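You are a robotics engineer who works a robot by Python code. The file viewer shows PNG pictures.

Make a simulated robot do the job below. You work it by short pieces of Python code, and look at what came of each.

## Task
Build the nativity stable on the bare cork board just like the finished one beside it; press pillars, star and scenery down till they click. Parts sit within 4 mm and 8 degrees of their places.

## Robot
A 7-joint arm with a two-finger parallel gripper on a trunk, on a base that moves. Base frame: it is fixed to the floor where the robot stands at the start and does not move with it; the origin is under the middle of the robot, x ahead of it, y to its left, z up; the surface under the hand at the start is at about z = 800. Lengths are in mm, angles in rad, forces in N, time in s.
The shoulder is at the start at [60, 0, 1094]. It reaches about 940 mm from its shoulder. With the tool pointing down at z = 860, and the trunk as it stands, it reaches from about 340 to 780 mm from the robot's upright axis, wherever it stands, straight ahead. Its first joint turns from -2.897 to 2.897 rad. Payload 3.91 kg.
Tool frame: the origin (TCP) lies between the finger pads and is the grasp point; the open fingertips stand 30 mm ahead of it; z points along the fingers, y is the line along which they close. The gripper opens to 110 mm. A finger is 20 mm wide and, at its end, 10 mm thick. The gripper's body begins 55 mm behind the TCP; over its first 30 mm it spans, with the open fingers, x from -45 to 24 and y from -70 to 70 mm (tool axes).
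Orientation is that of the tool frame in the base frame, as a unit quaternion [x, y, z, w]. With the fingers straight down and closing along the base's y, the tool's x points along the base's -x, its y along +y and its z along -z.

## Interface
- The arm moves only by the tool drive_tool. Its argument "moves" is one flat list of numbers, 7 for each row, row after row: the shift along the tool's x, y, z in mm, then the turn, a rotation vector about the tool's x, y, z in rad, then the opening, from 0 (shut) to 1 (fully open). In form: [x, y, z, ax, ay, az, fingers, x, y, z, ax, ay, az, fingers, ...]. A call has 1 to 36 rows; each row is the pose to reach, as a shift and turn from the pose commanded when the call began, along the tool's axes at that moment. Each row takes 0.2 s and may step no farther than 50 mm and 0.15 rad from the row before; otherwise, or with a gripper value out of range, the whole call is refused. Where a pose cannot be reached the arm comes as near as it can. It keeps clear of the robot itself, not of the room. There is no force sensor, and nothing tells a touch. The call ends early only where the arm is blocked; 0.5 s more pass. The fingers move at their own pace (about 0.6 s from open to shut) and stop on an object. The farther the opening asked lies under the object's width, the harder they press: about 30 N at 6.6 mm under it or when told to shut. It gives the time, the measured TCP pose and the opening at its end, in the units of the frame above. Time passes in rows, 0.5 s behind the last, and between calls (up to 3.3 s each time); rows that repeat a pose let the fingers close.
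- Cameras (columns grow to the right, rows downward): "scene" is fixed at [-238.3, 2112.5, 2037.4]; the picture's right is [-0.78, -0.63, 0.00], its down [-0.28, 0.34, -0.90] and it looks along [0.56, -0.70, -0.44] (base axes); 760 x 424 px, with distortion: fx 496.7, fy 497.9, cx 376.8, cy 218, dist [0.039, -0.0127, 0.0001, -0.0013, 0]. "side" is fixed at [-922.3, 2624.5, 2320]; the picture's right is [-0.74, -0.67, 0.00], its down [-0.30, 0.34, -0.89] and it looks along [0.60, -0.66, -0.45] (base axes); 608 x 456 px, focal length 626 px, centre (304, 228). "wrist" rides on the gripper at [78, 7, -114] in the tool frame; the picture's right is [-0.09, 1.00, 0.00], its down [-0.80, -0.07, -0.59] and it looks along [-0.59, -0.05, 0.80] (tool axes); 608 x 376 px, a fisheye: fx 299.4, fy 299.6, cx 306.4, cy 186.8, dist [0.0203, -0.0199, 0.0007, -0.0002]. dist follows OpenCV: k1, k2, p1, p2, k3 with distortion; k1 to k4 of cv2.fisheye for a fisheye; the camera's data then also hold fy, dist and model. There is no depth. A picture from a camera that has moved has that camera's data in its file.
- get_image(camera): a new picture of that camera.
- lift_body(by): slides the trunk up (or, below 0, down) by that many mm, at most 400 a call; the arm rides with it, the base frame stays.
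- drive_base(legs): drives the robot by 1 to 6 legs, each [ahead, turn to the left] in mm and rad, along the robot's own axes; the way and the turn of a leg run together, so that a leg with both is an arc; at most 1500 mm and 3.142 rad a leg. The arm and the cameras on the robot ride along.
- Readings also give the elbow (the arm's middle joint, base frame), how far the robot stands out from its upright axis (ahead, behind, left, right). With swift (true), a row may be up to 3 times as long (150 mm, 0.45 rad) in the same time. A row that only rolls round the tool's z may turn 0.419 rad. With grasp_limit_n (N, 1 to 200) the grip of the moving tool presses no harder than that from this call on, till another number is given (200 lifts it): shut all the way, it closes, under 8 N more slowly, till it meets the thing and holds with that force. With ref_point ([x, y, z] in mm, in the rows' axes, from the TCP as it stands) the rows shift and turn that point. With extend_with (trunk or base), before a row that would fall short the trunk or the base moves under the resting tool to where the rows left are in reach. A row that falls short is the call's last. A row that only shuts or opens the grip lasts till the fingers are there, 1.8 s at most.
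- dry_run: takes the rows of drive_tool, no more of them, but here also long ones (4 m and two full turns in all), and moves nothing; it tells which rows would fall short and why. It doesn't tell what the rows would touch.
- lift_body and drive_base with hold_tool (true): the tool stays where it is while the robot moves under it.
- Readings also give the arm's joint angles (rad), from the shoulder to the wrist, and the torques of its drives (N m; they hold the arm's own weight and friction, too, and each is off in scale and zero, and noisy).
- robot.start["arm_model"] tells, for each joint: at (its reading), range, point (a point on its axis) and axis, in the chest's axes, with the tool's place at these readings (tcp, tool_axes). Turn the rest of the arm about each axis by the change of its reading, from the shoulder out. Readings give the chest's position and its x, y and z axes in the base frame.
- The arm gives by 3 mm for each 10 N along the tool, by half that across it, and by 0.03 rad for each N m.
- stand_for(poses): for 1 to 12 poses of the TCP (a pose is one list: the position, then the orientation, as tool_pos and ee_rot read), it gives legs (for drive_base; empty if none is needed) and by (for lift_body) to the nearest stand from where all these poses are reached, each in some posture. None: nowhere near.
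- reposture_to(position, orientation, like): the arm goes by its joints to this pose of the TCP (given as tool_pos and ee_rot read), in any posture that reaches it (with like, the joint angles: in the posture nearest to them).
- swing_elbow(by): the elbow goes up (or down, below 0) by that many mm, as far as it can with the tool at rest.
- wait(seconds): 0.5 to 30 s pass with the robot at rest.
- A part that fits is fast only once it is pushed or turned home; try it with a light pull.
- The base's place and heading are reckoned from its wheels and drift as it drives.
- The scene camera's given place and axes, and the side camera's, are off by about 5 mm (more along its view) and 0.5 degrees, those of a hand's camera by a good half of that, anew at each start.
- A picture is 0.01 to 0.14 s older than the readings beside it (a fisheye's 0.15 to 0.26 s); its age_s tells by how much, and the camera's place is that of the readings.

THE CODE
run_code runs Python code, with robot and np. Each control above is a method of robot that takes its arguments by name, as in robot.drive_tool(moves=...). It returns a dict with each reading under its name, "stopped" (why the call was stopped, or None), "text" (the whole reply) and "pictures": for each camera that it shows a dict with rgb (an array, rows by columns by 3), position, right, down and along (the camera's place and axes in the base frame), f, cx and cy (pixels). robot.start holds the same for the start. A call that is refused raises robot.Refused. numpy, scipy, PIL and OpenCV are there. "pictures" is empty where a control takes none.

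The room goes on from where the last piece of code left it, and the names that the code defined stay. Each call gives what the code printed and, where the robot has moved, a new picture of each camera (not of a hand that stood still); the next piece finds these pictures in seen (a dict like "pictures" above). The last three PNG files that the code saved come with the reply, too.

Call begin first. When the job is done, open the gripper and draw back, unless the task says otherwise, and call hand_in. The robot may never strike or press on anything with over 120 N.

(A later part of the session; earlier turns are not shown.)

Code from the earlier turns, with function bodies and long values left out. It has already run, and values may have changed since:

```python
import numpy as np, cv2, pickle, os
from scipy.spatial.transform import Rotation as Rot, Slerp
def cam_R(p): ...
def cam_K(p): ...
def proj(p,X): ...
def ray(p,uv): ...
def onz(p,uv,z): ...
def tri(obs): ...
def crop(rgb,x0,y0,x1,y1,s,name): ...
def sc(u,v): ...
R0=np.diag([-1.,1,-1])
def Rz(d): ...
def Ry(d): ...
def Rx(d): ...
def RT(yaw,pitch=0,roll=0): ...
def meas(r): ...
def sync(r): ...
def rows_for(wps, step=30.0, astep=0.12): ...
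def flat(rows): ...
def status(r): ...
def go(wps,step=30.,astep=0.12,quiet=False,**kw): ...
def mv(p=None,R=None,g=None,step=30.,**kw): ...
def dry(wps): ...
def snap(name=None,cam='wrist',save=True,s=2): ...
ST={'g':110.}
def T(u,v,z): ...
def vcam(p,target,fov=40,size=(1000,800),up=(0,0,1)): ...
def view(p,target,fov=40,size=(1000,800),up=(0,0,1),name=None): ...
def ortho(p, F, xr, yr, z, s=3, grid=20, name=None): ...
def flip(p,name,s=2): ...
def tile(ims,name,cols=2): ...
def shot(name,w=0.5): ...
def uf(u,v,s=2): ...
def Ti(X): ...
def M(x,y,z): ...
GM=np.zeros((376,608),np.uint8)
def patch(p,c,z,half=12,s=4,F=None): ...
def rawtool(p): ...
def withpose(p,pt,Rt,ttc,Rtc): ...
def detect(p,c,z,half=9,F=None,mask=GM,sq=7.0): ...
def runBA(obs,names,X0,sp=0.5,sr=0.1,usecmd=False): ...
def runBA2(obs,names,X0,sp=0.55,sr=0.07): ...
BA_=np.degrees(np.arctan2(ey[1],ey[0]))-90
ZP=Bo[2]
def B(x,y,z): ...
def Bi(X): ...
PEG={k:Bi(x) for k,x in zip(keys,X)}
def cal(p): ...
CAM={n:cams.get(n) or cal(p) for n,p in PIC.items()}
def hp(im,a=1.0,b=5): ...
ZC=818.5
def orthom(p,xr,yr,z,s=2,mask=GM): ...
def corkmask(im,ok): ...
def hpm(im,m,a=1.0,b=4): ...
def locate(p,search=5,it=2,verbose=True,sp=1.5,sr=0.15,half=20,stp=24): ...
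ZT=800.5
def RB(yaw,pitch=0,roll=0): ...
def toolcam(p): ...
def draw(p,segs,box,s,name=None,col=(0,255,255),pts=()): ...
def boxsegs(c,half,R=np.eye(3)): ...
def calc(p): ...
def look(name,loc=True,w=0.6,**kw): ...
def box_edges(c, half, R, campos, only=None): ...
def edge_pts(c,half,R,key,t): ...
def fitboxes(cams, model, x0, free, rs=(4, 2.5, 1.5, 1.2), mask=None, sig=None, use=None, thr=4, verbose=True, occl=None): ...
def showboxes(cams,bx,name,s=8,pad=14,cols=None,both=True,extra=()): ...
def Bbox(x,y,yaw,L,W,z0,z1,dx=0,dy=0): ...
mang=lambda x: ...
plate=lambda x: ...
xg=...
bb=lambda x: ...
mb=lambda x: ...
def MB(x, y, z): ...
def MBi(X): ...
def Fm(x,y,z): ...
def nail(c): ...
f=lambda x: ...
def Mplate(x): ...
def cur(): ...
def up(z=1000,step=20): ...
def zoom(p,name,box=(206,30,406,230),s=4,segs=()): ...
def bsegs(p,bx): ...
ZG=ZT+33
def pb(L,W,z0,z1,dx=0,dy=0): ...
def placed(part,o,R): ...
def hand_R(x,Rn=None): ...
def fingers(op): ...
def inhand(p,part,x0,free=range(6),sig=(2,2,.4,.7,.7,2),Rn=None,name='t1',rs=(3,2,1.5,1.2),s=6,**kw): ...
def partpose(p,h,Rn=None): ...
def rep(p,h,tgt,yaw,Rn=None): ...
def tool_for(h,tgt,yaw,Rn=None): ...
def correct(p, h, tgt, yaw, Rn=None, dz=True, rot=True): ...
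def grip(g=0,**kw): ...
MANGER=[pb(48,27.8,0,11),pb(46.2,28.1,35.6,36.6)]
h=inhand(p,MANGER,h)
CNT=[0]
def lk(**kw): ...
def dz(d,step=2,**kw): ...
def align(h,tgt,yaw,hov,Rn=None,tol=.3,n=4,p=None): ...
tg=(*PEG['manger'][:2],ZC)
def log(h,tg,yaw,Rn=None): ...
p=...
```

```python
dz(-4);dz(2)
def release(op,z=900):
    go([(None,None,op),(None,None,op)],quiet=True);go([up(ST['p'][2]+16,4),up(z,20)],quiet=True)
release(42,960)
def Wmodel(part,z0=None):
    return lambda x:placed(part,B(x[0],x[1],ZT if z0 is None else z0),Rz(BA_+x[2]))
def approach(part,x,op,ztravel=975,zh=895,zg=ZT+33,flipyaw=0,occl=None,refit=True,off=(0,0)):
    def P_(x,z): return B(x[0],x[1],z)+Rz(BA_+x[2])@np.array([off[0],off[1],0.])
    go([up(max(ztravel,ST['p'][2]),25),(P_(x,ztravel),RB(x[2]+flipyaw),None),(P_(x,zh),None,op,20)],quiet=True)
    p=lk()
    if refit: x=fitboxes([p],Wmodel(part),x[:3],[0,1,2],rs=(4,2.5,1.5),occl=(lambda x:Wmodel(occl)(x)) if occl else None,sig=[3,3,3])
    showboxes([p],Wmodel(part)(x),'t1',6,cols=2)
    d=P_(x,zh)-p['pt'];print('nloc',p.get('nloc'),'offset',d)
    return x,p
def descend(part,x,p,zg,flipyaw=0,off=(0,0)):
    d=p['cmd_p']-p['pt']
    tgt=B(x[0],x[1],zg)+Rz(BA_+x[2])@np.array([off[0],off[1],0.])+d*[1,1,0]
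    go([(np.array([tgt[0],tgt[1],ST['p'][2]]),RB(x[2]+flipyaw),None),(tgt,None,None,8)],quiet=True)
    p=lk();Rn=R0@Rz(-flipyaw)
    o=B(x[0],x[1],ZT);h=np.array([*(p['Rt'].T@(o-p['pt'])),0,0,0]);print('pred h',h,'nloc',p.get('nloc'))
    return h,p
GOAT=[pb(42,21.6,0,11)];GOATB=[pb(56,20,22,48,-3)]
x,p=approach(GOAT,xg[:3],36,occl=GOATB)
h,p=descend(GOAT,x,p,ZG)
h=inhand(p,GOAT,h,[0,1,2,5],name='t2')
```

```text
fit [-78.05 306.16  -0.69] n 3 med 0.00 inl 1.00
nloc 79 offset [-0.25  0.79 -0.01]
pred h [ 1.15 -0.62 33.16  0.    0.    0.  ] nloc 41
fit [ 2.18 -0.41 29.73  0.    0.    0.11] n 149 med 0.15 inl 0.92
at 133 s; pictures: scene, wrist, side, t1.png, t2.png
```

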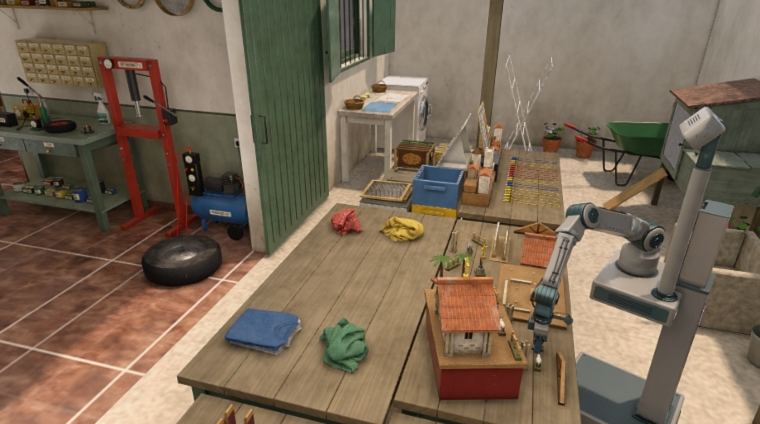

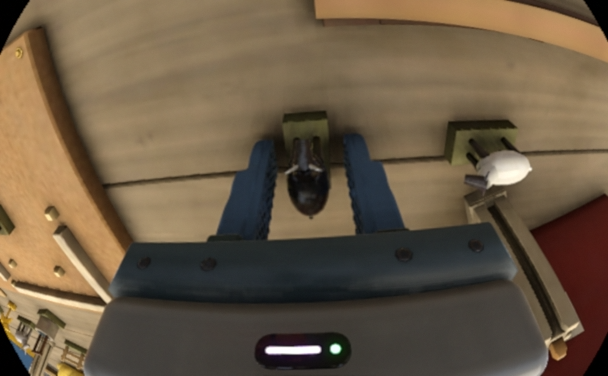

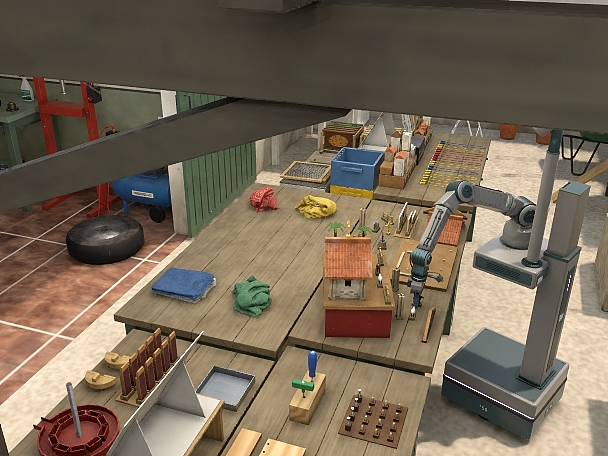

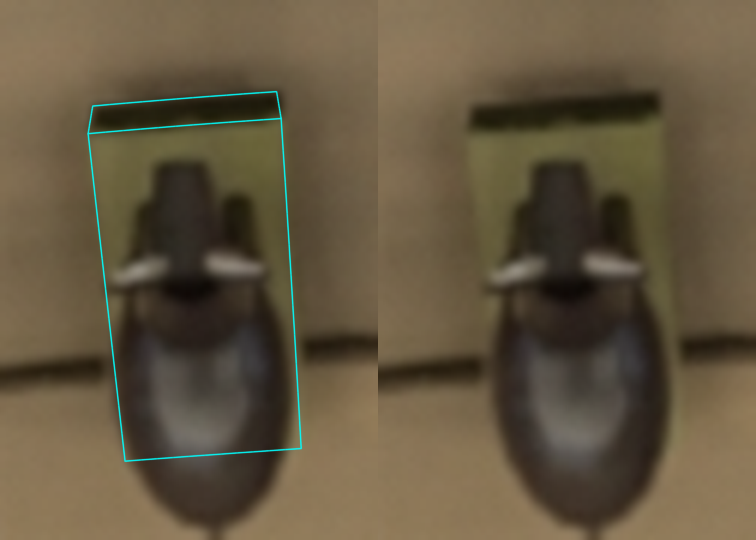

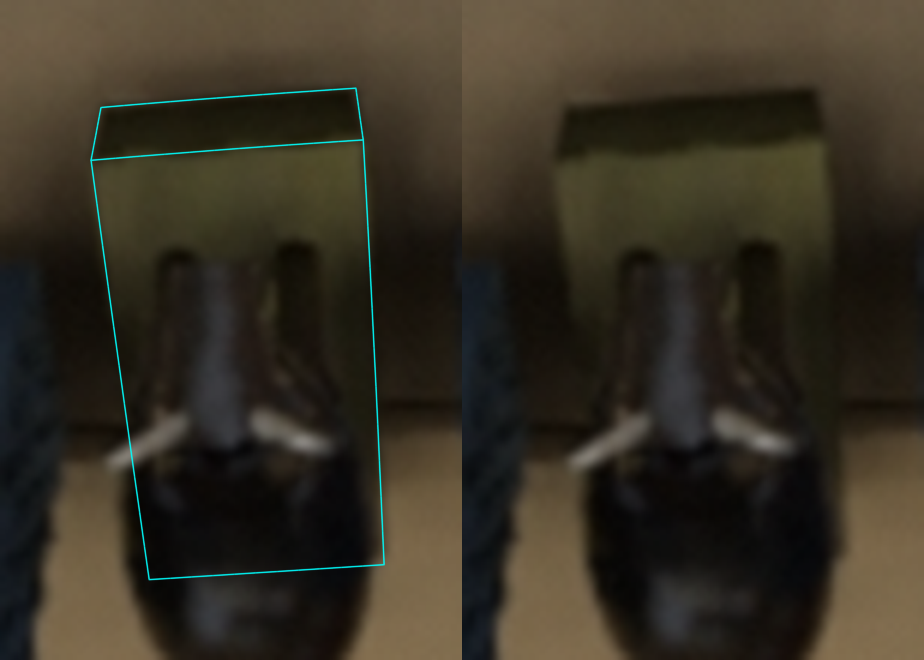

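```python
GOAT=[pb(42,22,0,11)]
def closeon(part,h,p,Rn=None,**kw):
    h=inhand(p,part,h,[0,1,5],name=None,Rn=Rn)
    r=grip(0,quiet=True,**kw);print('opening',r['opening'])
    h=h.copy();h[1]=0.15;h[5]=0
    return h
def carry(h,tgt,yaw,Rn=None,ztravel=975,hov=22,via=()):
    pt,Rt=tool_for(h,(tgt[0],tgt[1],tgt[2]+hov),yaw,Rn)
    go([up(ST['p'][2]+16,4),up(ztravel,25),*via,(np.array([pt[0],pt[1],ztravel]),Rt,None),(pt,None,None,20)],quiet=True)
    return lk()
def seat(h,tg,yaw,Rn=None,press=5,pull=1.8,hov=10):
    # from hov above the seat
    dz(-(hov-4.5));p,e=log(h,tg,yaw,Rn)
    if e[2]>6.3: print('STALLED');return False
    cz=Bi(ST['p']+ST['R']@h[:3])[2]-tg[2]
    dz(-(e[2]+press),1.5);p,e=log(h,tg,yaw,Rn)
    if e[2]>1.0: print('NOT DOWN');return False
    z0=e[2];f=p['pt'][2]-p['cmd_p'][2]
    dz(press+pull,2);p,e=log(h,tg,yaw,Rn)
    ok=e[2]-z0<.5;print('held' if ok else 'LOOSE')
    dz(-pull-2);dz(1.5)
    return ok
h=closeon(GOAT,np.array([1.15,-.6,33.16,0,0,0]),p)
tg=(*PEG['goat'][:2],ZC)
print(dry([(tool_for(h,(tg[0],tg[1],960),-90)[0],RB(-90),None),(*tool_for(h,tg,-90),None)]))
p=carry(h,tg,-90)
h=inhand(p,GOAT,h,[0,1,5]);rep(p,h,tg,-90)
p=align(h,tg,-90,10,p=p)
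```

```text
fit [ 0.74 -0.55 33.16  0.    0.   -0.04] n 139 med 0.20 inl 0.86
opening 20.9
every row is in reach
fit [ 1.18  0.17 33.16  0.    0.   -0.39] n 92 med 0.09 inl 0.98
part err [ 1.01  1.08 21.64] rot [-0.49  0.2   0.34] | tool true-cmd [ 1.11  0.93 -0.35]
part err [0.46 0.49 9.77] rot [ 0.15 -0.15  0.35] | tool true-cmd [ 1.48  1.33 -0.59]
part err [-0.13 -0.6  10.71] rot [ 0.13 -0.13 -0.16] | tool true-cmd [1.28 0.65 0.12]
part err [ 0.1  -0.3  10.13] rot [ 0.11 -0.13 -0.16] | tool true-cmd [1.3  0.29 0.25]
part err [0.37 0.   8.71] rot [-0.01  0.3  -0.14] | tool true-cmd [ 1.85  0.3  -1.04]
at 145 s; pictures: scene, wrist, side, t1.png
```

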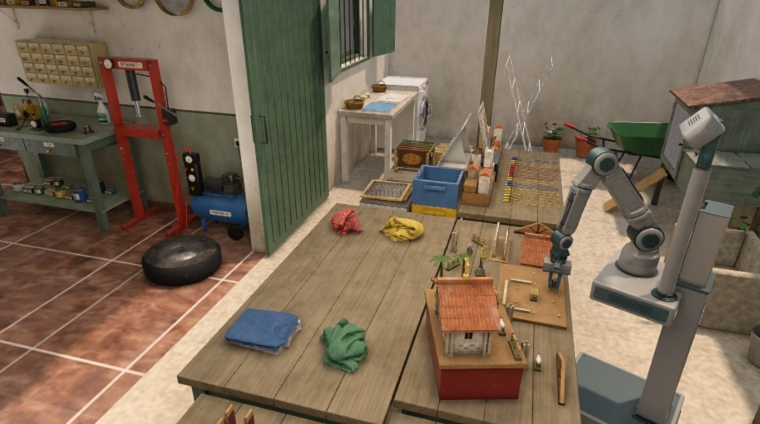

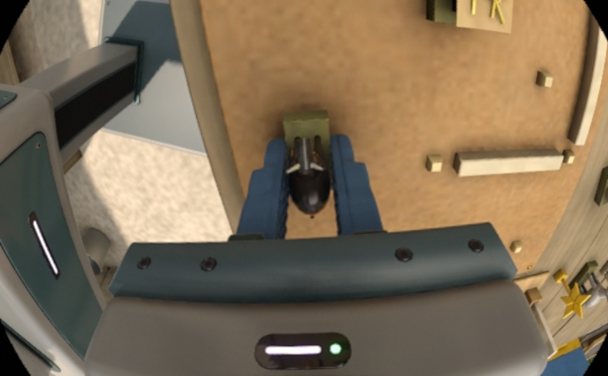

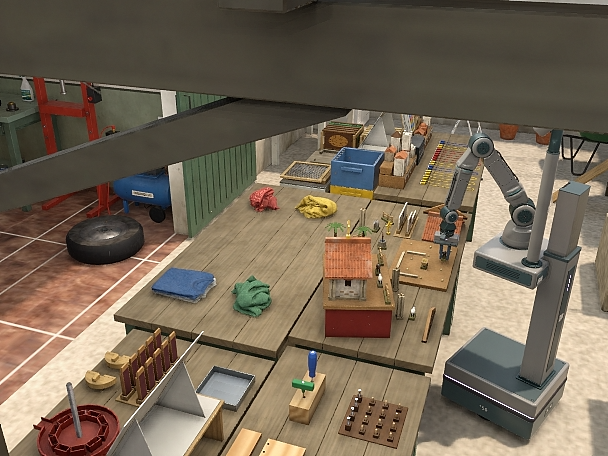

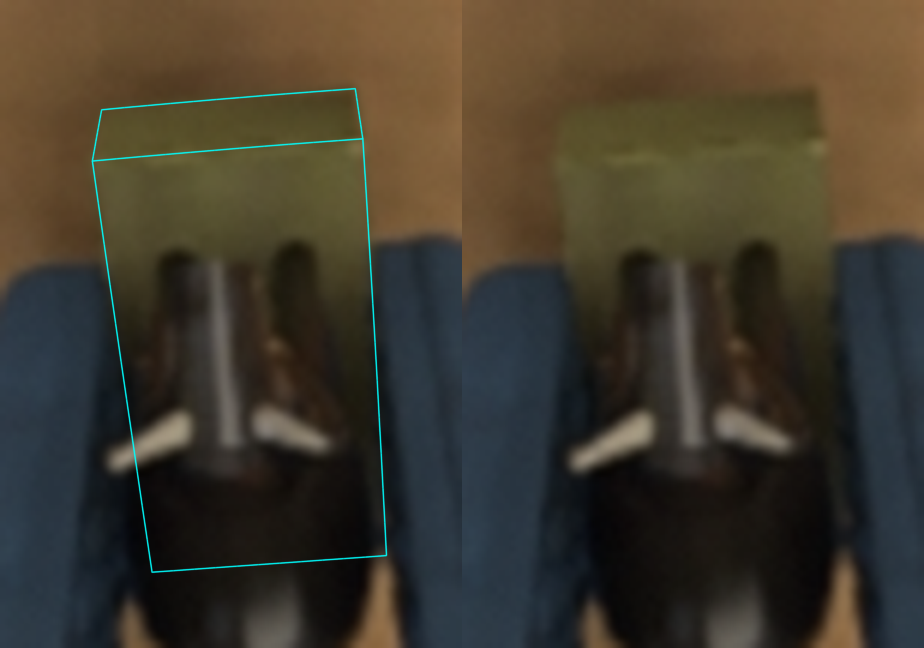

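```python
ok=seat(h,tg,-90,hov=9)
print(ok)
if ok:
    release(36,975)
    # sheep: look
    mv(B(-78,409,985),RB(90),110,quiet=True); pa=lk(); flip(pa,'t1')
```

```text
part err [-0.29  1.22  5.83] rot [-0.02  0.33 -0.15] | tool true-cmd [1.2  1.53 0.58]
   cmd part z 5.25 [1.11, -22.97, 2.74, -1.48, -0.38, -0.05, -0.14]
part err [-0.14 -0.3  -0.54] rot [-0.18  0.2  -0.21] | tool true-cmd [1.27 0.09 5.04]
   cmd part z -5.58 [0.26, -14.91, 3.92, -0.44, -0.23, -0.52, -0.14]
part err [-0.13 -0.32 -0.54] rot [-0.2   0.26 -0.19] | tool true-cmd [ 1.32  0.09 -1.76]
   cmd part z 1.22 [-0.07, -25.38, 4.08, -2.11, -0.27, -0.2, -0.15]
held
True
locate: too few 0
at 159 s; pictures: scene, wrist, side, t1.png
```

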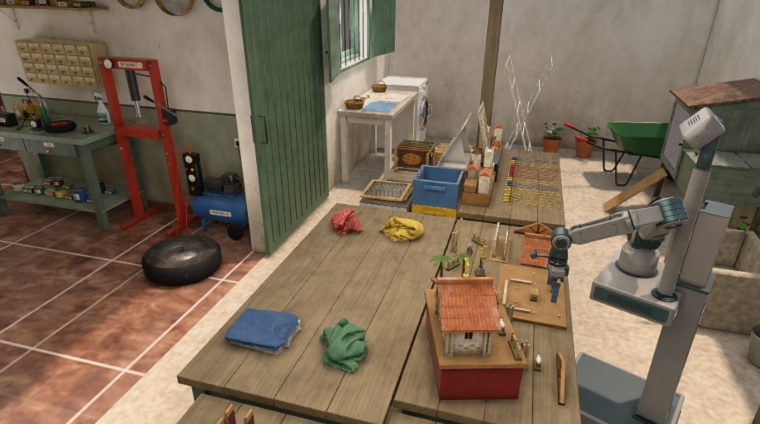

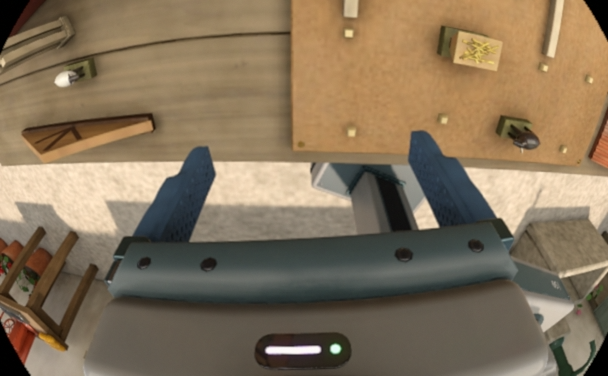

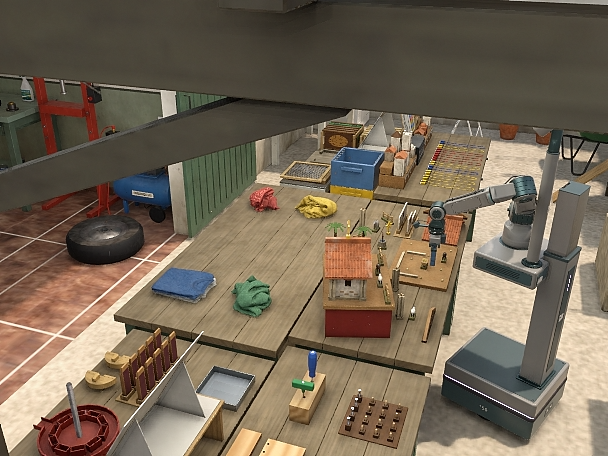

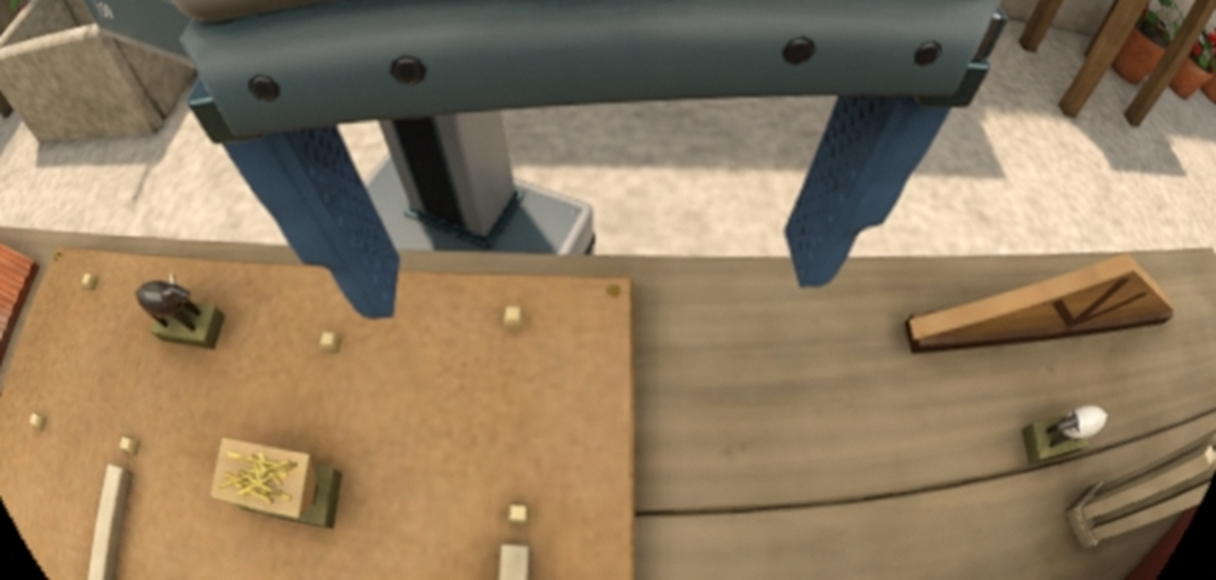

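```python
print(ST['last']['text']); pm,Rm=meas(ST['last']);print(Bi(pm),np.degrees(Rot.from_matrix(Rz(-BA_)@Rm@R0).as_rotvec()))
print(robot.dry_run(moves=[0,0,0,0,0,0,1])['text'])
print(robot.dry_run(moves=[0,0,0,0,0,0,1]).keys())
```

```text
t: 158.7
tool_pos: [256.1, 436.3, 979.9]
ee_rot: [0.97, 0.244, -0.002, -0.002]
opening: 110.1
joint angles: [-1.997, 0.888, -1.229, 1.901, 0.965, 1.107, 3.014]
joint torques: [0.89, -25.92, -6.48, -3.21, -0.37, -0.07, -0.14]
elbow: [-31.5, 289.2, 1322.6]
trunk travel left (down, up): [-539.0, 71.0]
robot x, y, heading: [-0.7, -3.0, 0.002]
stands out: [354.0, 250.0, 503.0, 258.0]
chest position: [0.6, 1.1, 1092.5]
chest axes: [[1.0, 0.0, 0.0], [0.0, 1.0, -0.0003], [0.0, 0.0003, 1.0]]
[-110.05  142.67  979.9 ] [  -0.27    0.41 -174.23]
every row is in reach
dict_keys(['stopped', 'text', 'every row is in reach', 'pictures'])
at 159 s; pictures: scene, wrist, side
```

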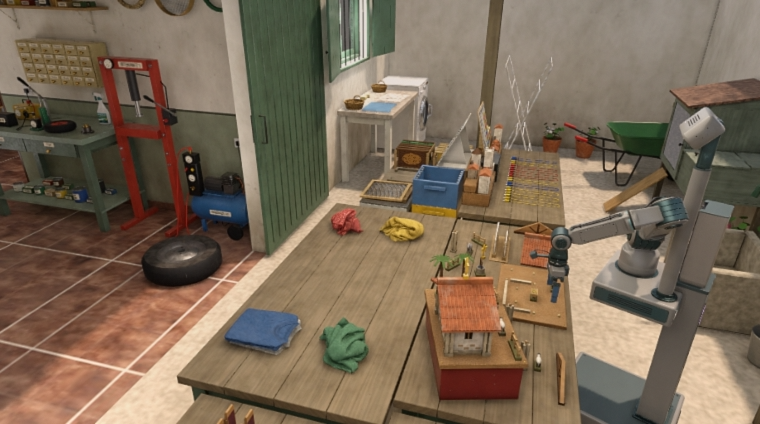

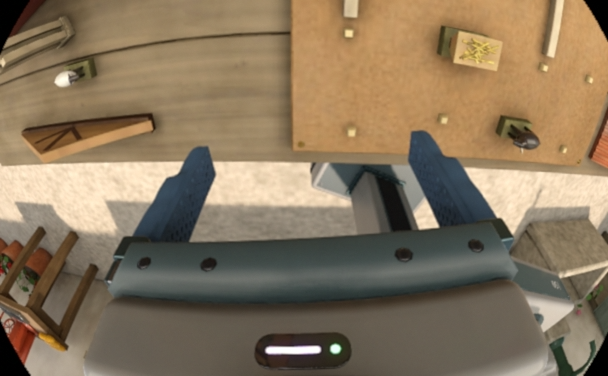

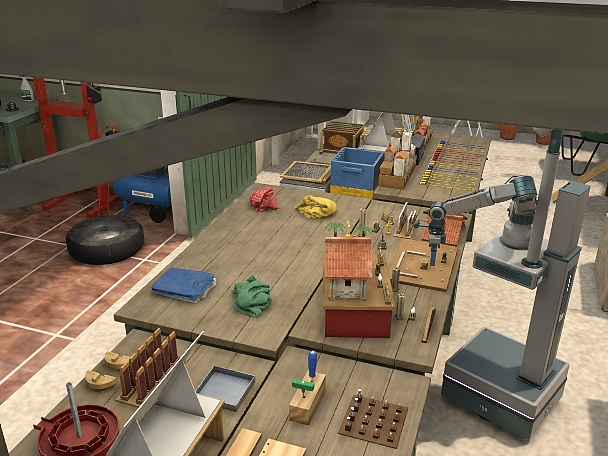

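```python
lib5=r'''
def wrap(a): return (a+180)%360-180
def yaw_of(R):
    y=R[:,1];return np.degrees(np.arctan2(y[1],y[0]))-90
def azim(p):
    c=np.array(ST.get('sh',[60.,0.]));return np.degrees(np.arctan2(p[1]-c[1],p[0]-c[0]))
def expand(wps):
    out=[];pp,RR=ST['p'],ST['R']
    for w in wps:
        p=pp if w[0] is None else np.asarray(w[0],float);R=RR if w[1] is None else w[1]
        if w[1] is not None:
            d=wrap(yaw_of(R)-azim(p))+azim(p)-wrap(yaw_of(RR)-azim(pp))-azim(pp)
            if abs(d)>150:
                if Rot.from_matrix(RR.T@R).magnitude()<.5: print('warning: yaw wraps, short way taken')
                else: out.append(((p+pp)/2,Rz(d/2)@RR,w[2],*w[3:]))
        out.append(w);pp,RR=p,R
    return out
class Short(Exception): pass
def go(wps,step=30.,astep=0.12,quiet=False,check=True,tol=14,**kw):
    rows=rows_for(expand(wps),step,astep)
    while rows:
        n=0
        while n<min(36,len(rows)) and Rot.from_matrix(ST['R'].T@rows[n][1]).magnitude()<2.6: n+=1
        ch,rows=rows[:n],rows[n:]
        fl=flat(ch)
        if check:
            t=robot.dry_run(moves=fl)['text']
            if not t.startswith('every row'): raise Short(t)
        r=robot.drive_tool(moves=fl,**kw)
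        ST['p'],ST['R'],ST['g']=ch[-1];ST['last']=r
        pm=meas(r)[0]
        if r['stopped'] or 'short' in r['text'] or np.linalg.norm(pm-ST['p'])>tol:
            print('STOPPED',r['stopped'],r['text']); status(r); sync(r); raise RuntimeError('stopped')
    if not quiet: status(r)
    return r
def dry(wps):
    rows=rows_for(expand(wps),step=1e4,astep=1.0)
    return robot.dry_run(moves=flat(rows))['text']
'''
open('/workdir/lib5.py','w').write(lib5);exec(lib5)
def resync(search=8):
    sync(ST['last']);p=lk(search=search)
    if p.get('nloc'): ST['p'],ST['R']=p['pt'].copy(),p['Rt'].copy()
    print('resync',Bi(ST['p']),p.get('nloc'),p.get('corr'));return p
p=resync()
go([(B(-90,130,1000),RB(-90),None),(B(-60,130,1000),RB(0),None)])
print(ST['last']['joint angles'],ST['last']['elbow'])
```

```text
resync [-108.    142.53  979.37] 197 [ 0.76  0.1  -0.28 -0.06  0.16 -0.05]
Traceback (most recent call last):
  File "code29", line 47, in <module>
    go([(B(-90,130,1000),RB(-90),None),(B(-60,130,1000),RB(0),None)])
    ~~^^^^^^^^^^^^^^^^^^^^^^^^^^^^^^^^^^^^^^^^^^^^^^^^^^^^^^^^^^^^^^^
Short: would fall short: row 1, 2, 3, 4, 5, 6, 7, 8, 9, 10, 11, 12, 13, 14, 15, 16, 17, 18, 19, 20, 21, 22 (row 1: the arm would meet the robot's body; short by 1.0 mm and 0.122 rad; another posture of the arm reaches the last pose; with extend_with the robot looks for a place from which the rows are in reach)
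at 159 s; pictures: scene, wrist, side
```

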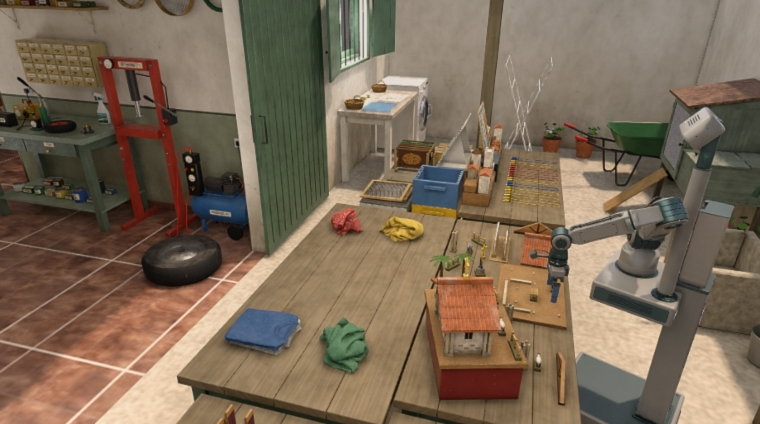

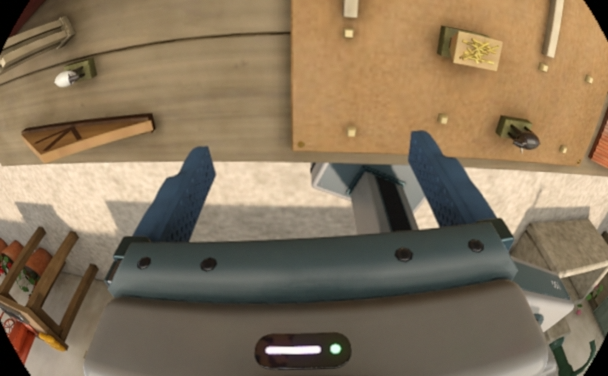

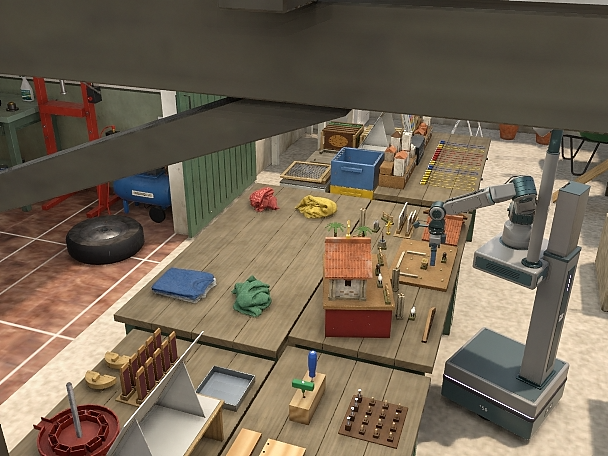

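```python
_exp=expand
expand=lambda w:w
try:
    go([(B(-90,130,1000),RB(-130),None),(B(-90,130,1000),RB(-70),None),(B(-60,130,1000),RB(0),None)])
finally: expand=_exp
print(ST['last']['joint angles'],ST['last']['elbow'])
r=robot.swing_elbow(by=200);ST['last']=r;print(r['text'])
p=lk();print(p['pt']-p['cmd_p'],np.degrees(Rot.from_matrix(p['Rt']@ST['R'].T).as_rotvec()))
```

```text
t 165.5 pos [ 306.4  443.2 1001.7] err [-0.79 -0.53  1.7 ] rot [ 0.27 -0.18 -0.1 ] open 110.1 stopped None
[-1.499, 0.574, -0.585, 1.784, 0.391, 0.897, 0.354] [96.3, 232.5, 1395.2]
t: 166.2
tool_pos: [305.9, 443.7, 1001.3]
ee_rot: [-0.194, 0.981, 0.001, 0.003]
opening: 110.1
joint angles: [-1.393, 0.545, -0.433, 1.784, 0.283, 0.873, 0.443]
joint torques: [0.83, -27.28, -0.17, -5.27, -0.38, -0.07, -0.12]
elbow: [114.9, 221.1, 1401.5]
out of reach, approached as far as the arm can: row 1
trunk travel left (down, up): [-539.0, 71.0]
robot x, y, heading: [-0.7, -3.0, 0.002]
stands out: [364.0, 250.0, 512.0, 258.0]
chest position: [0.3, -0.0, 1094.5]
chest axes: [[1.0, 0.0, -0.0002], [0.0, 1.0, -0.0001], [0.0002, 0.0001, 1.0]]
[-0.67 -0.68  1.63] [ 0.15 -0.17 -0.15]
at 167 s; pictures: scene, wrist, side
```

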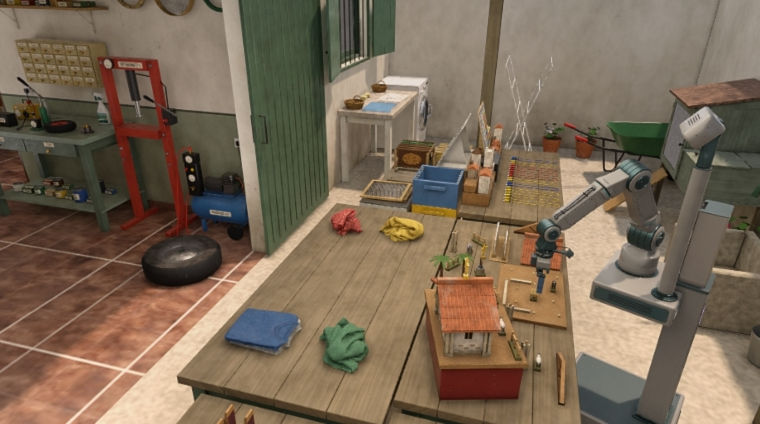

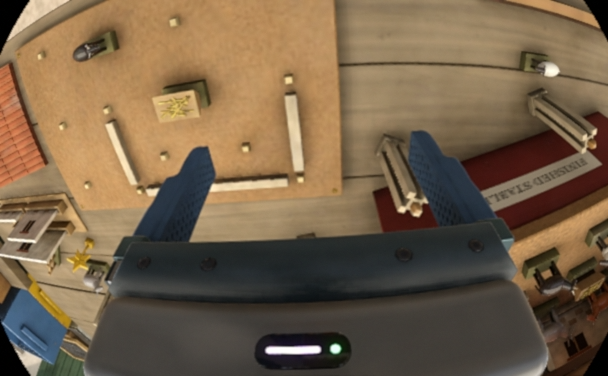

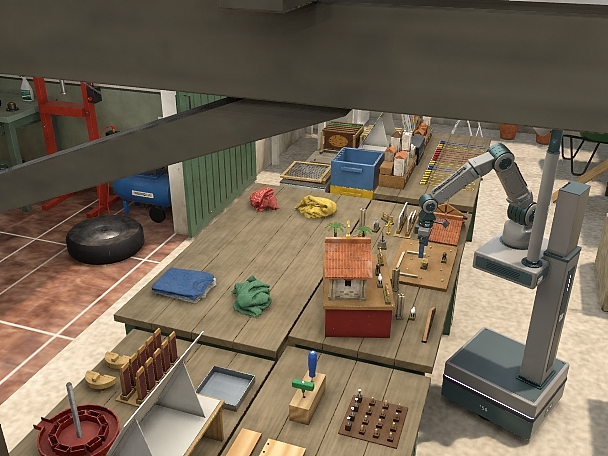

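```python
lib5=lib5.replace("'short' in r['text']","'short' in r['text'] or 'out of reach' in r['text']");open('/workdir/lib5.py','w').write(lib5);exec(lib5)
ST['p']=ST['p']+[-.7,-.7,1.6];ST['R']=Rot.from_rotvec(np.radians([.15,-.15,-.1])).as_matrix()@ST['R']
mv(B(160,-152,975),RB(0));pa=look('b1')
mv(B(170,-130,975),RB(-80));pb_=look('b2')
flip(pa,'t1');flip(pb_,'t2')
```

```text
t 169.6 pos [616.6 266.5 975.9] err [-1.67 -0.74  0.9 ] rot [ 0.25 -0.07 -0.1 ] open 110.1 stopped None
locate: too few 2
t 172.9 pos [617.9 289.9 974.2] err [-1.21 -1.49 -0.8 ] rot [-0.36  0.06 -0.11] open 110.1 stopped None
locate n 159 inl 157 med px 0.08 corr [-0.09  0.29  0.69  0.16 -0.1  -0.02]
at 174 s; pictures: scene, wrist, side, t1.png, t2.png
```

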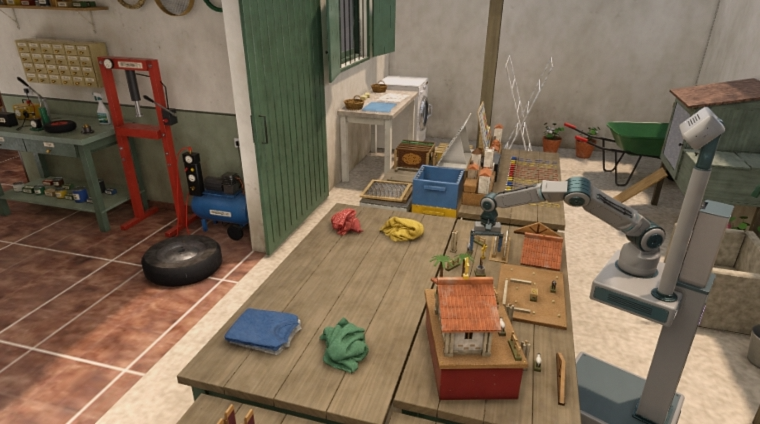

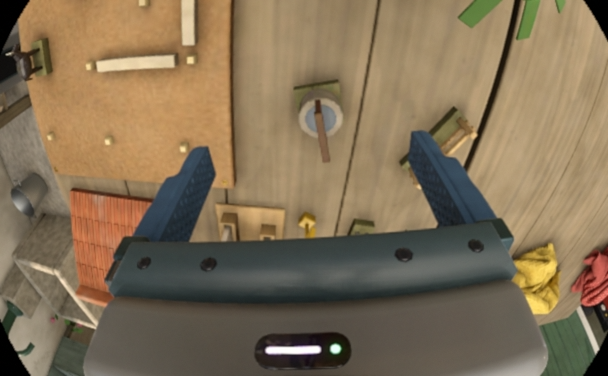

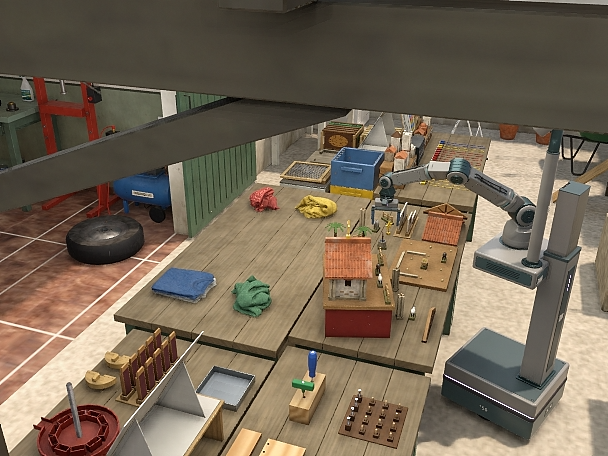

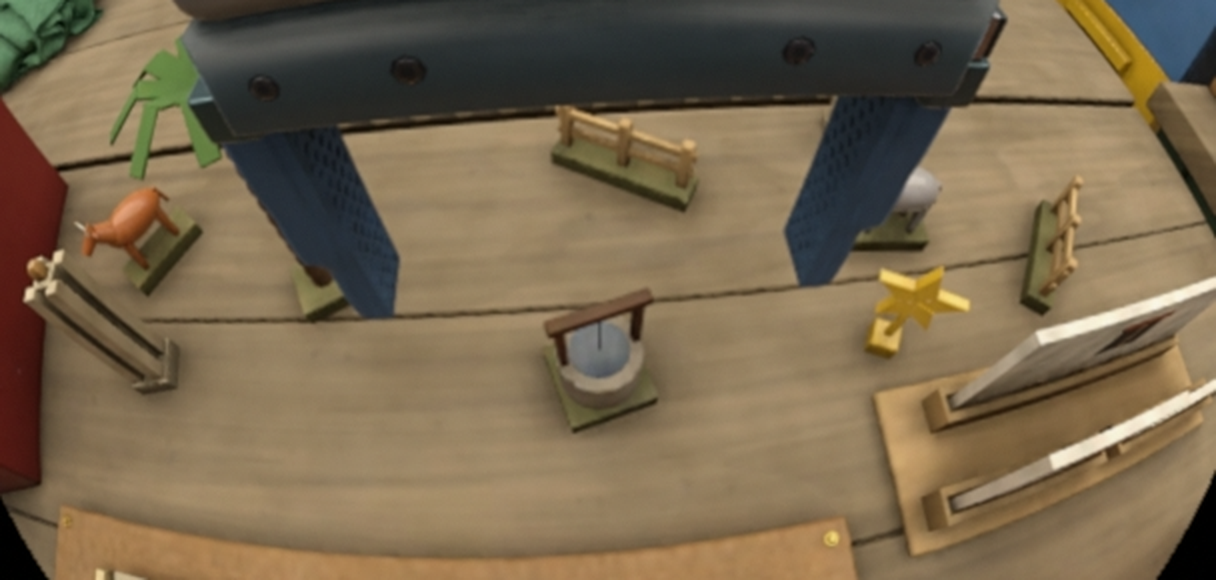

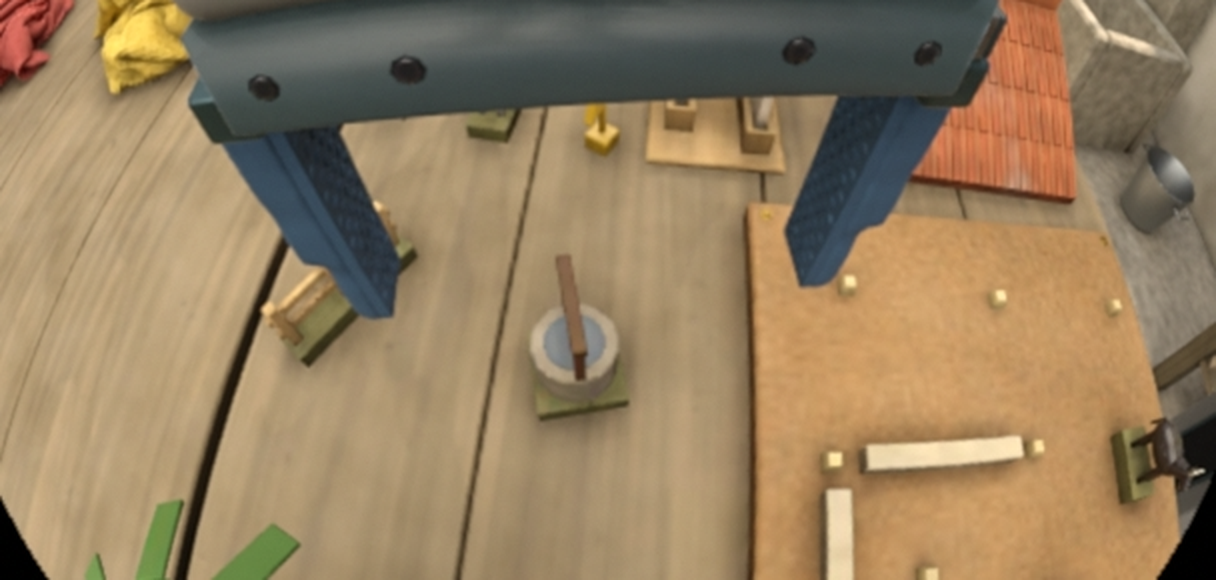

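```python
def guess(p,uva,uvb,W,z=ZT):
    # two bottom corners of the near side (flipped 2x px), depth W -> centre, yaw along that side
    a,b=Bi(onz(p,[uf(*uva),uf(*uvb)],z));d=(b-a)[:2];L=np.linalg.norm(d);d/=L;n=np.array([-d[1],d[0]])
    if n@((a[:2]+b[:2])/2-Bi(p['position'])[:2])<0:n=-n
    c=(a[:2]+b[:2])/2+n*W/2;print('guess L %.1f'%L);return [c[0],c[1],np.degrees(np.arctan2(d[1],d[0]))]
g=guess(CAM['b1'],(575,432),(657,403),44);print(g)
wm=lambda x:[Bbox(x[0],x[1],x[2],x[3],x[4],ZT,ZT+11),Bbox(x[0],x[1],x[2],x[5],5,ZT+x[6]-5,ZT+x[6])]
print(Bi(tri([(CAM['b1'],uf(598,309)),(CAM['b2'],uf(571,303))])[0]))
A=[CAM[n] for n in('b1','b2','c2','c4','c10')]
xw=fitboxes(A,wm,g+[44,44,42,76],range(7),mask=GM,sig=[5,5,5,2,2,3,5],occl=lambda x:[Bbox(x[0],x[1],x[2],36,36,ZT+11,ZT+38)])
showboxes(A[:3],wm(xw),'t1',5)
```

```text
guess L 42.9
[np.float64(182.68161012573535), np.float64(-155.86894834033353), np.float64(-74.75551155394714)]
[ 182.06 -154.39  879.81]
fit [ 182.82 -154.91  -74.3    43.93   44.99   43.78   77.85] n 830 med 0.21 inl 0.83
at 174 s; pictures: t1.png
```

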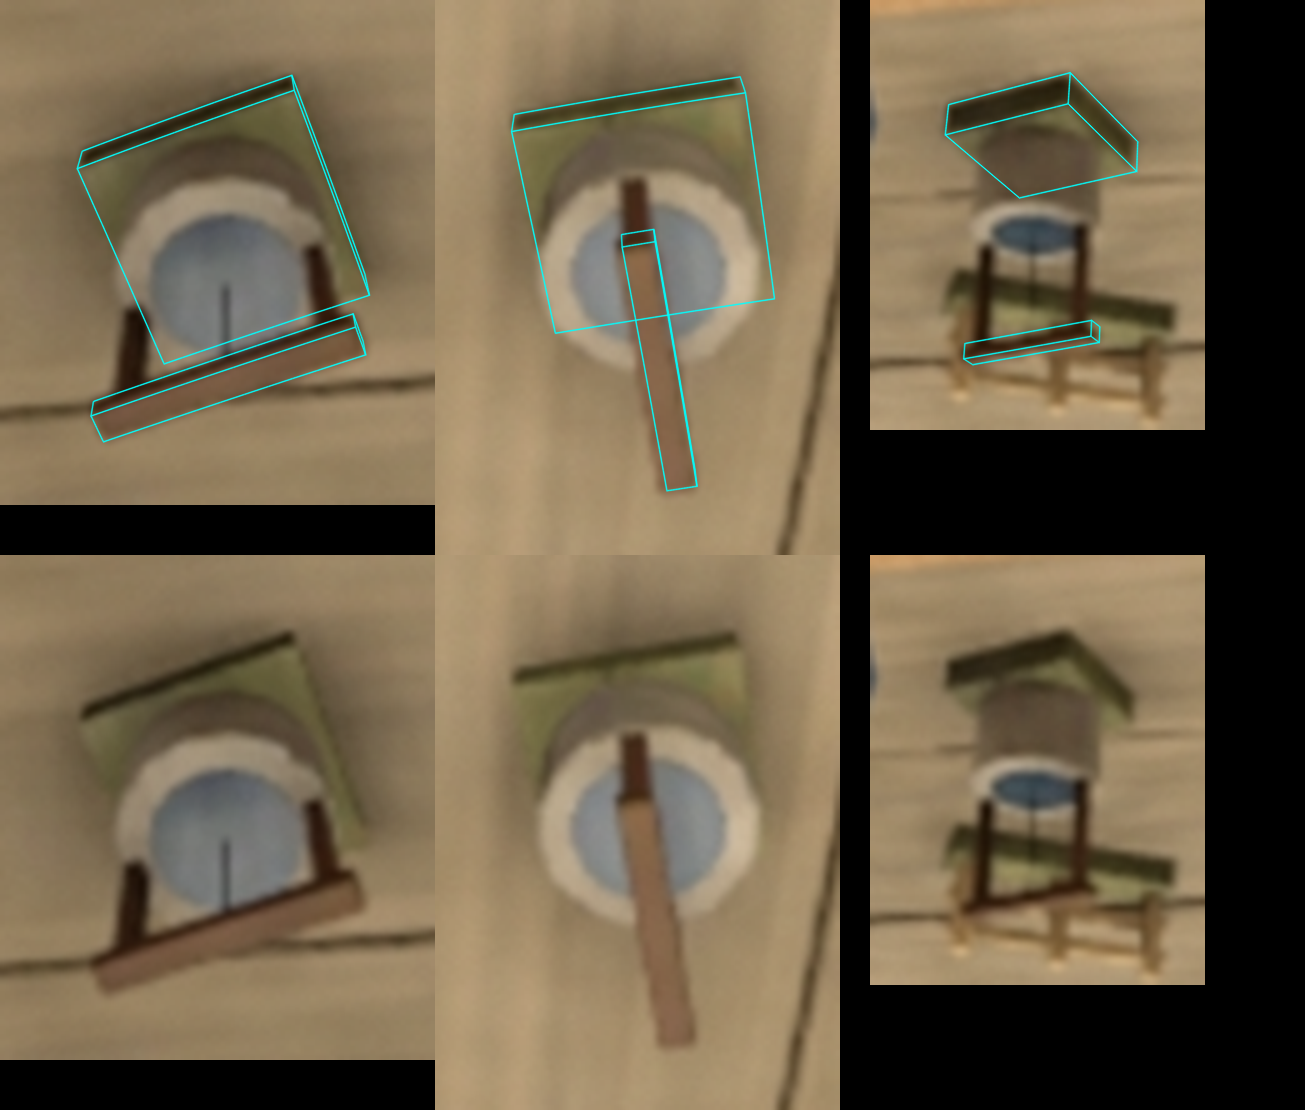

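```python
WELL=[pb(44,44,0,11)];WELLB=[pb(36,36,11,38),pb(44,6,38,79)]
x,p=approach(WELL,xw[:3],60,zh=920,occl=WELLB)
h,p=descend(WELL,x,p,ZG+1)
h=closeon(WELL,h,p)
tg=(*PEG['well'][:2],ZC)
p=carry(h,tg,-90)
h=inhand(p,WELL,h,[0,1,5],name='t2');rep(p,h,tg,-90)
p=align(h,tg,-90,10.5,p=p,tol=.45,n=3)
```

```text
fit [ 181.7  -155.1   -74.34] n 140 med 0.13 inl 0.93
nloc 123 offset [ 0.42 -0.41 -0.62]
pred h [-0.17 -0.43 33.97  0.    0.    0.  ] nloc 78
fit [-0.26  0.09 33.97  0.    0.   -0.11] n 204 med 0.15 inl 0.88
opening 43.1
fit [ 0.27  0.02 33.97  0.    0.    0.16] n 150 med 0.14 inl 0.99
part err [-1.27 -0.37 21.66] rot [-0.37 -0.2  -0.18] | tool true-cmd [-1.26 -0.68 -0.33]
part err [-0.13 -0.09 10.35] rot [ 0.14 -0.04 -0.17] | tool true-cmd [-1.41 -0.85 -0.49]
at 187 s; pictures: scene, wrist, side, t1.png, t2.png
```

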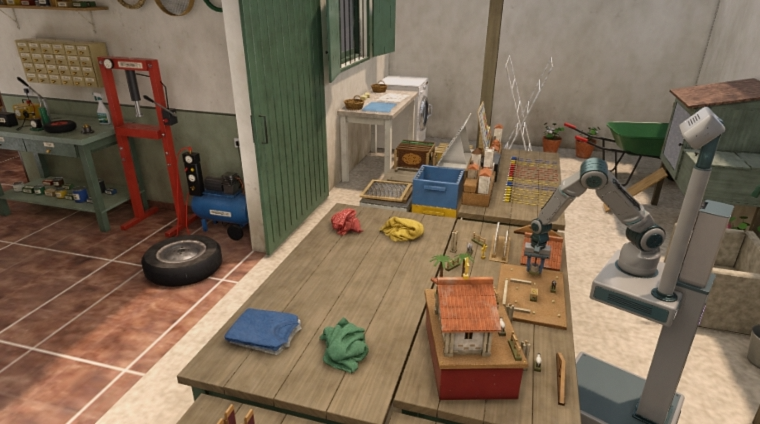

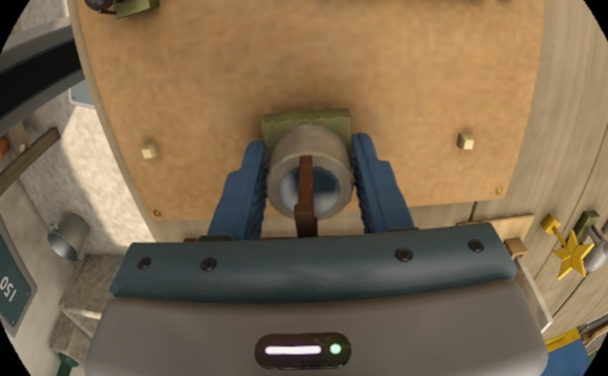

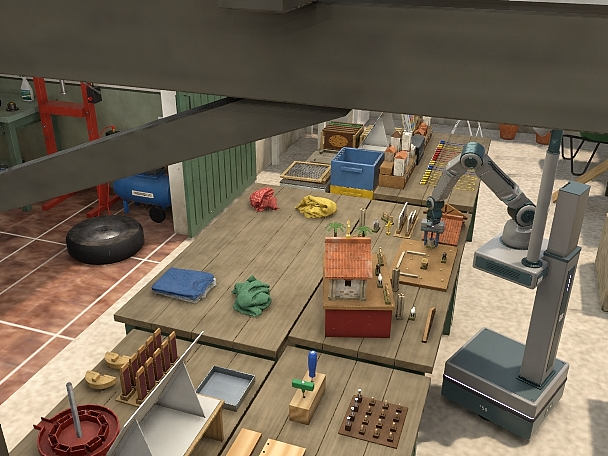

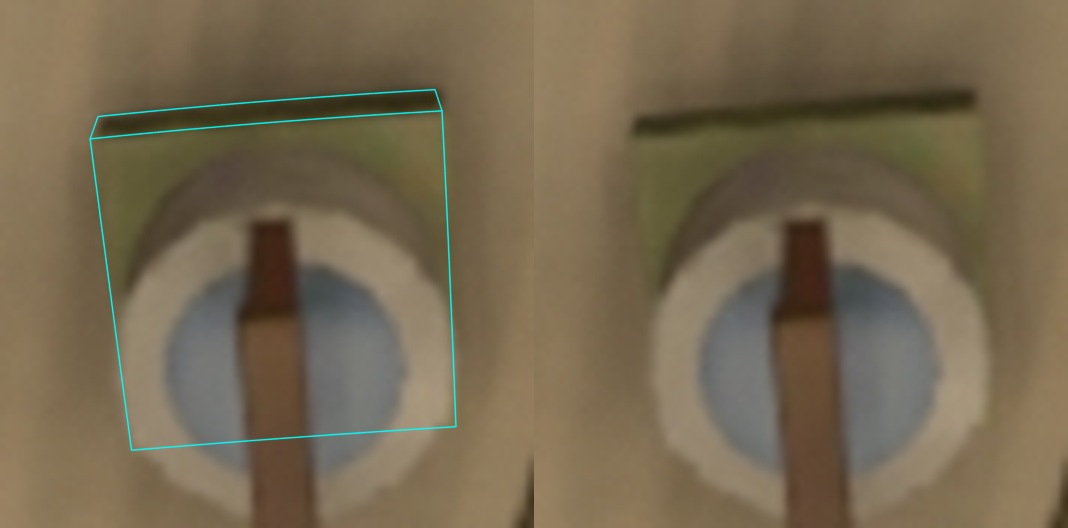

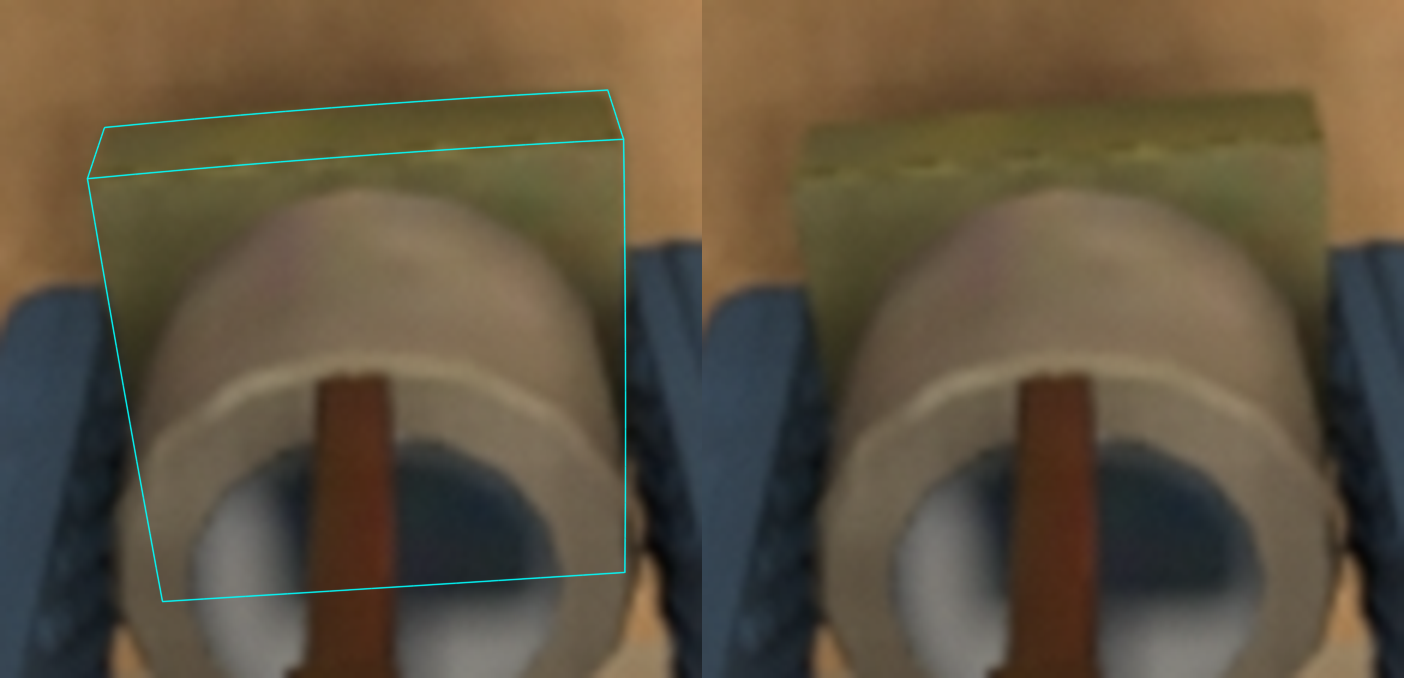

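```python
ok=seat(h,tg,-90,hov=10.3)
print(ok)
if ok:
    release(58,1000)
    mv(B(-40,-60,1030),RB(0),110);p=lk()
    flip(p,'t1')
    ST['p']=ST['p']+np.array([-1.2,-.8,0])
for n,uv in [('ox',(150,262)),('fenceA',(625,178))]: print(n,Bi(onz(CAM['b1'],uf(*uv),ZT+8)))
for n,uv in [('pil4',(615,272)),('donkey',(646,358)),('fenceB',(822,350)),('star',(646,465))]: print(n,Bi(onz(CAM['s4'],uf(*uv),ZT+5)),onz(CAM['s4'],uf(*uv),ZT+5))
def pose(p,R): return [*map(float,p),*map(float,Rot.from_matrix(R).as_quat())]
print(robot.stand_for(poses=[pose(B(275,135,833),RB(130)),pose(B(340,-330,885),RB(0)),pose(B(315,-175,833),RB(60)),pose(B(260,-440,833),RB(0)),pose(B(13,53,851),RB(90)),pose(B(13,-52,851),RB(90))])['text'])
```

```text
part err [0.74 0.47 4.61] rot [ 0.12  0.01 -0.2 ] | tool true-cmd [-0.52 -0.27 -0.42]
   cmd part z 5.04 [0.69, -26.11, -1.53, -2.93, -0.26, -0.12, -0.12]
part err [-0.3  -0.27 -0.32] rot [-0.09  0.21 -0.25] | tool true-cmd [-1.44 -0.89  4.26]
   cmd part z -4.57 [0.75, -22.53, 0.15, -3.85, 0.18, -0.53, -0.19]
part err [-0.32 -0.27 -0.3 ] rot [-0.11  0.19 -0.25] | tool true-cmd [-1.47 -0.88 -2.53]
   cmd part z 2.23 [0.16, -28.8, -0.5, -3.81, 0.06, 0.23, -0.16]
held
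True
t 199.1 pos [ 397.4  274.9 1028.6] err [-0.9 -0.9 -1.4] rot [-0.25  0.07  0.01] open 109.6 stopped None
ox [[263.47 135.91 808.5 ]]
fenceA [[ 303.89 -180.89  808.5 ]]
pil4 [[ 324.48 -336.98  805.5 ]] [[840.97 159.17 805.5 ]]
donkey [[ 251.54 -335.05  805.5 ]] [[772.84 133.07 805.5 ]]
fenceB [[ 216.33 -453.19  805.5 ]] [[785.45  10.45 805.5 ]]
star [[ 181.49 -310.65  805.5 ]] [[698.77 128.84 805.5 ]]
legs: [[0.0, 0.321], [237.2, 0.0], [0.0, -0.321]]
by: -200.0
at 200 s; pictures: scene, wrist, side, t1.png
```

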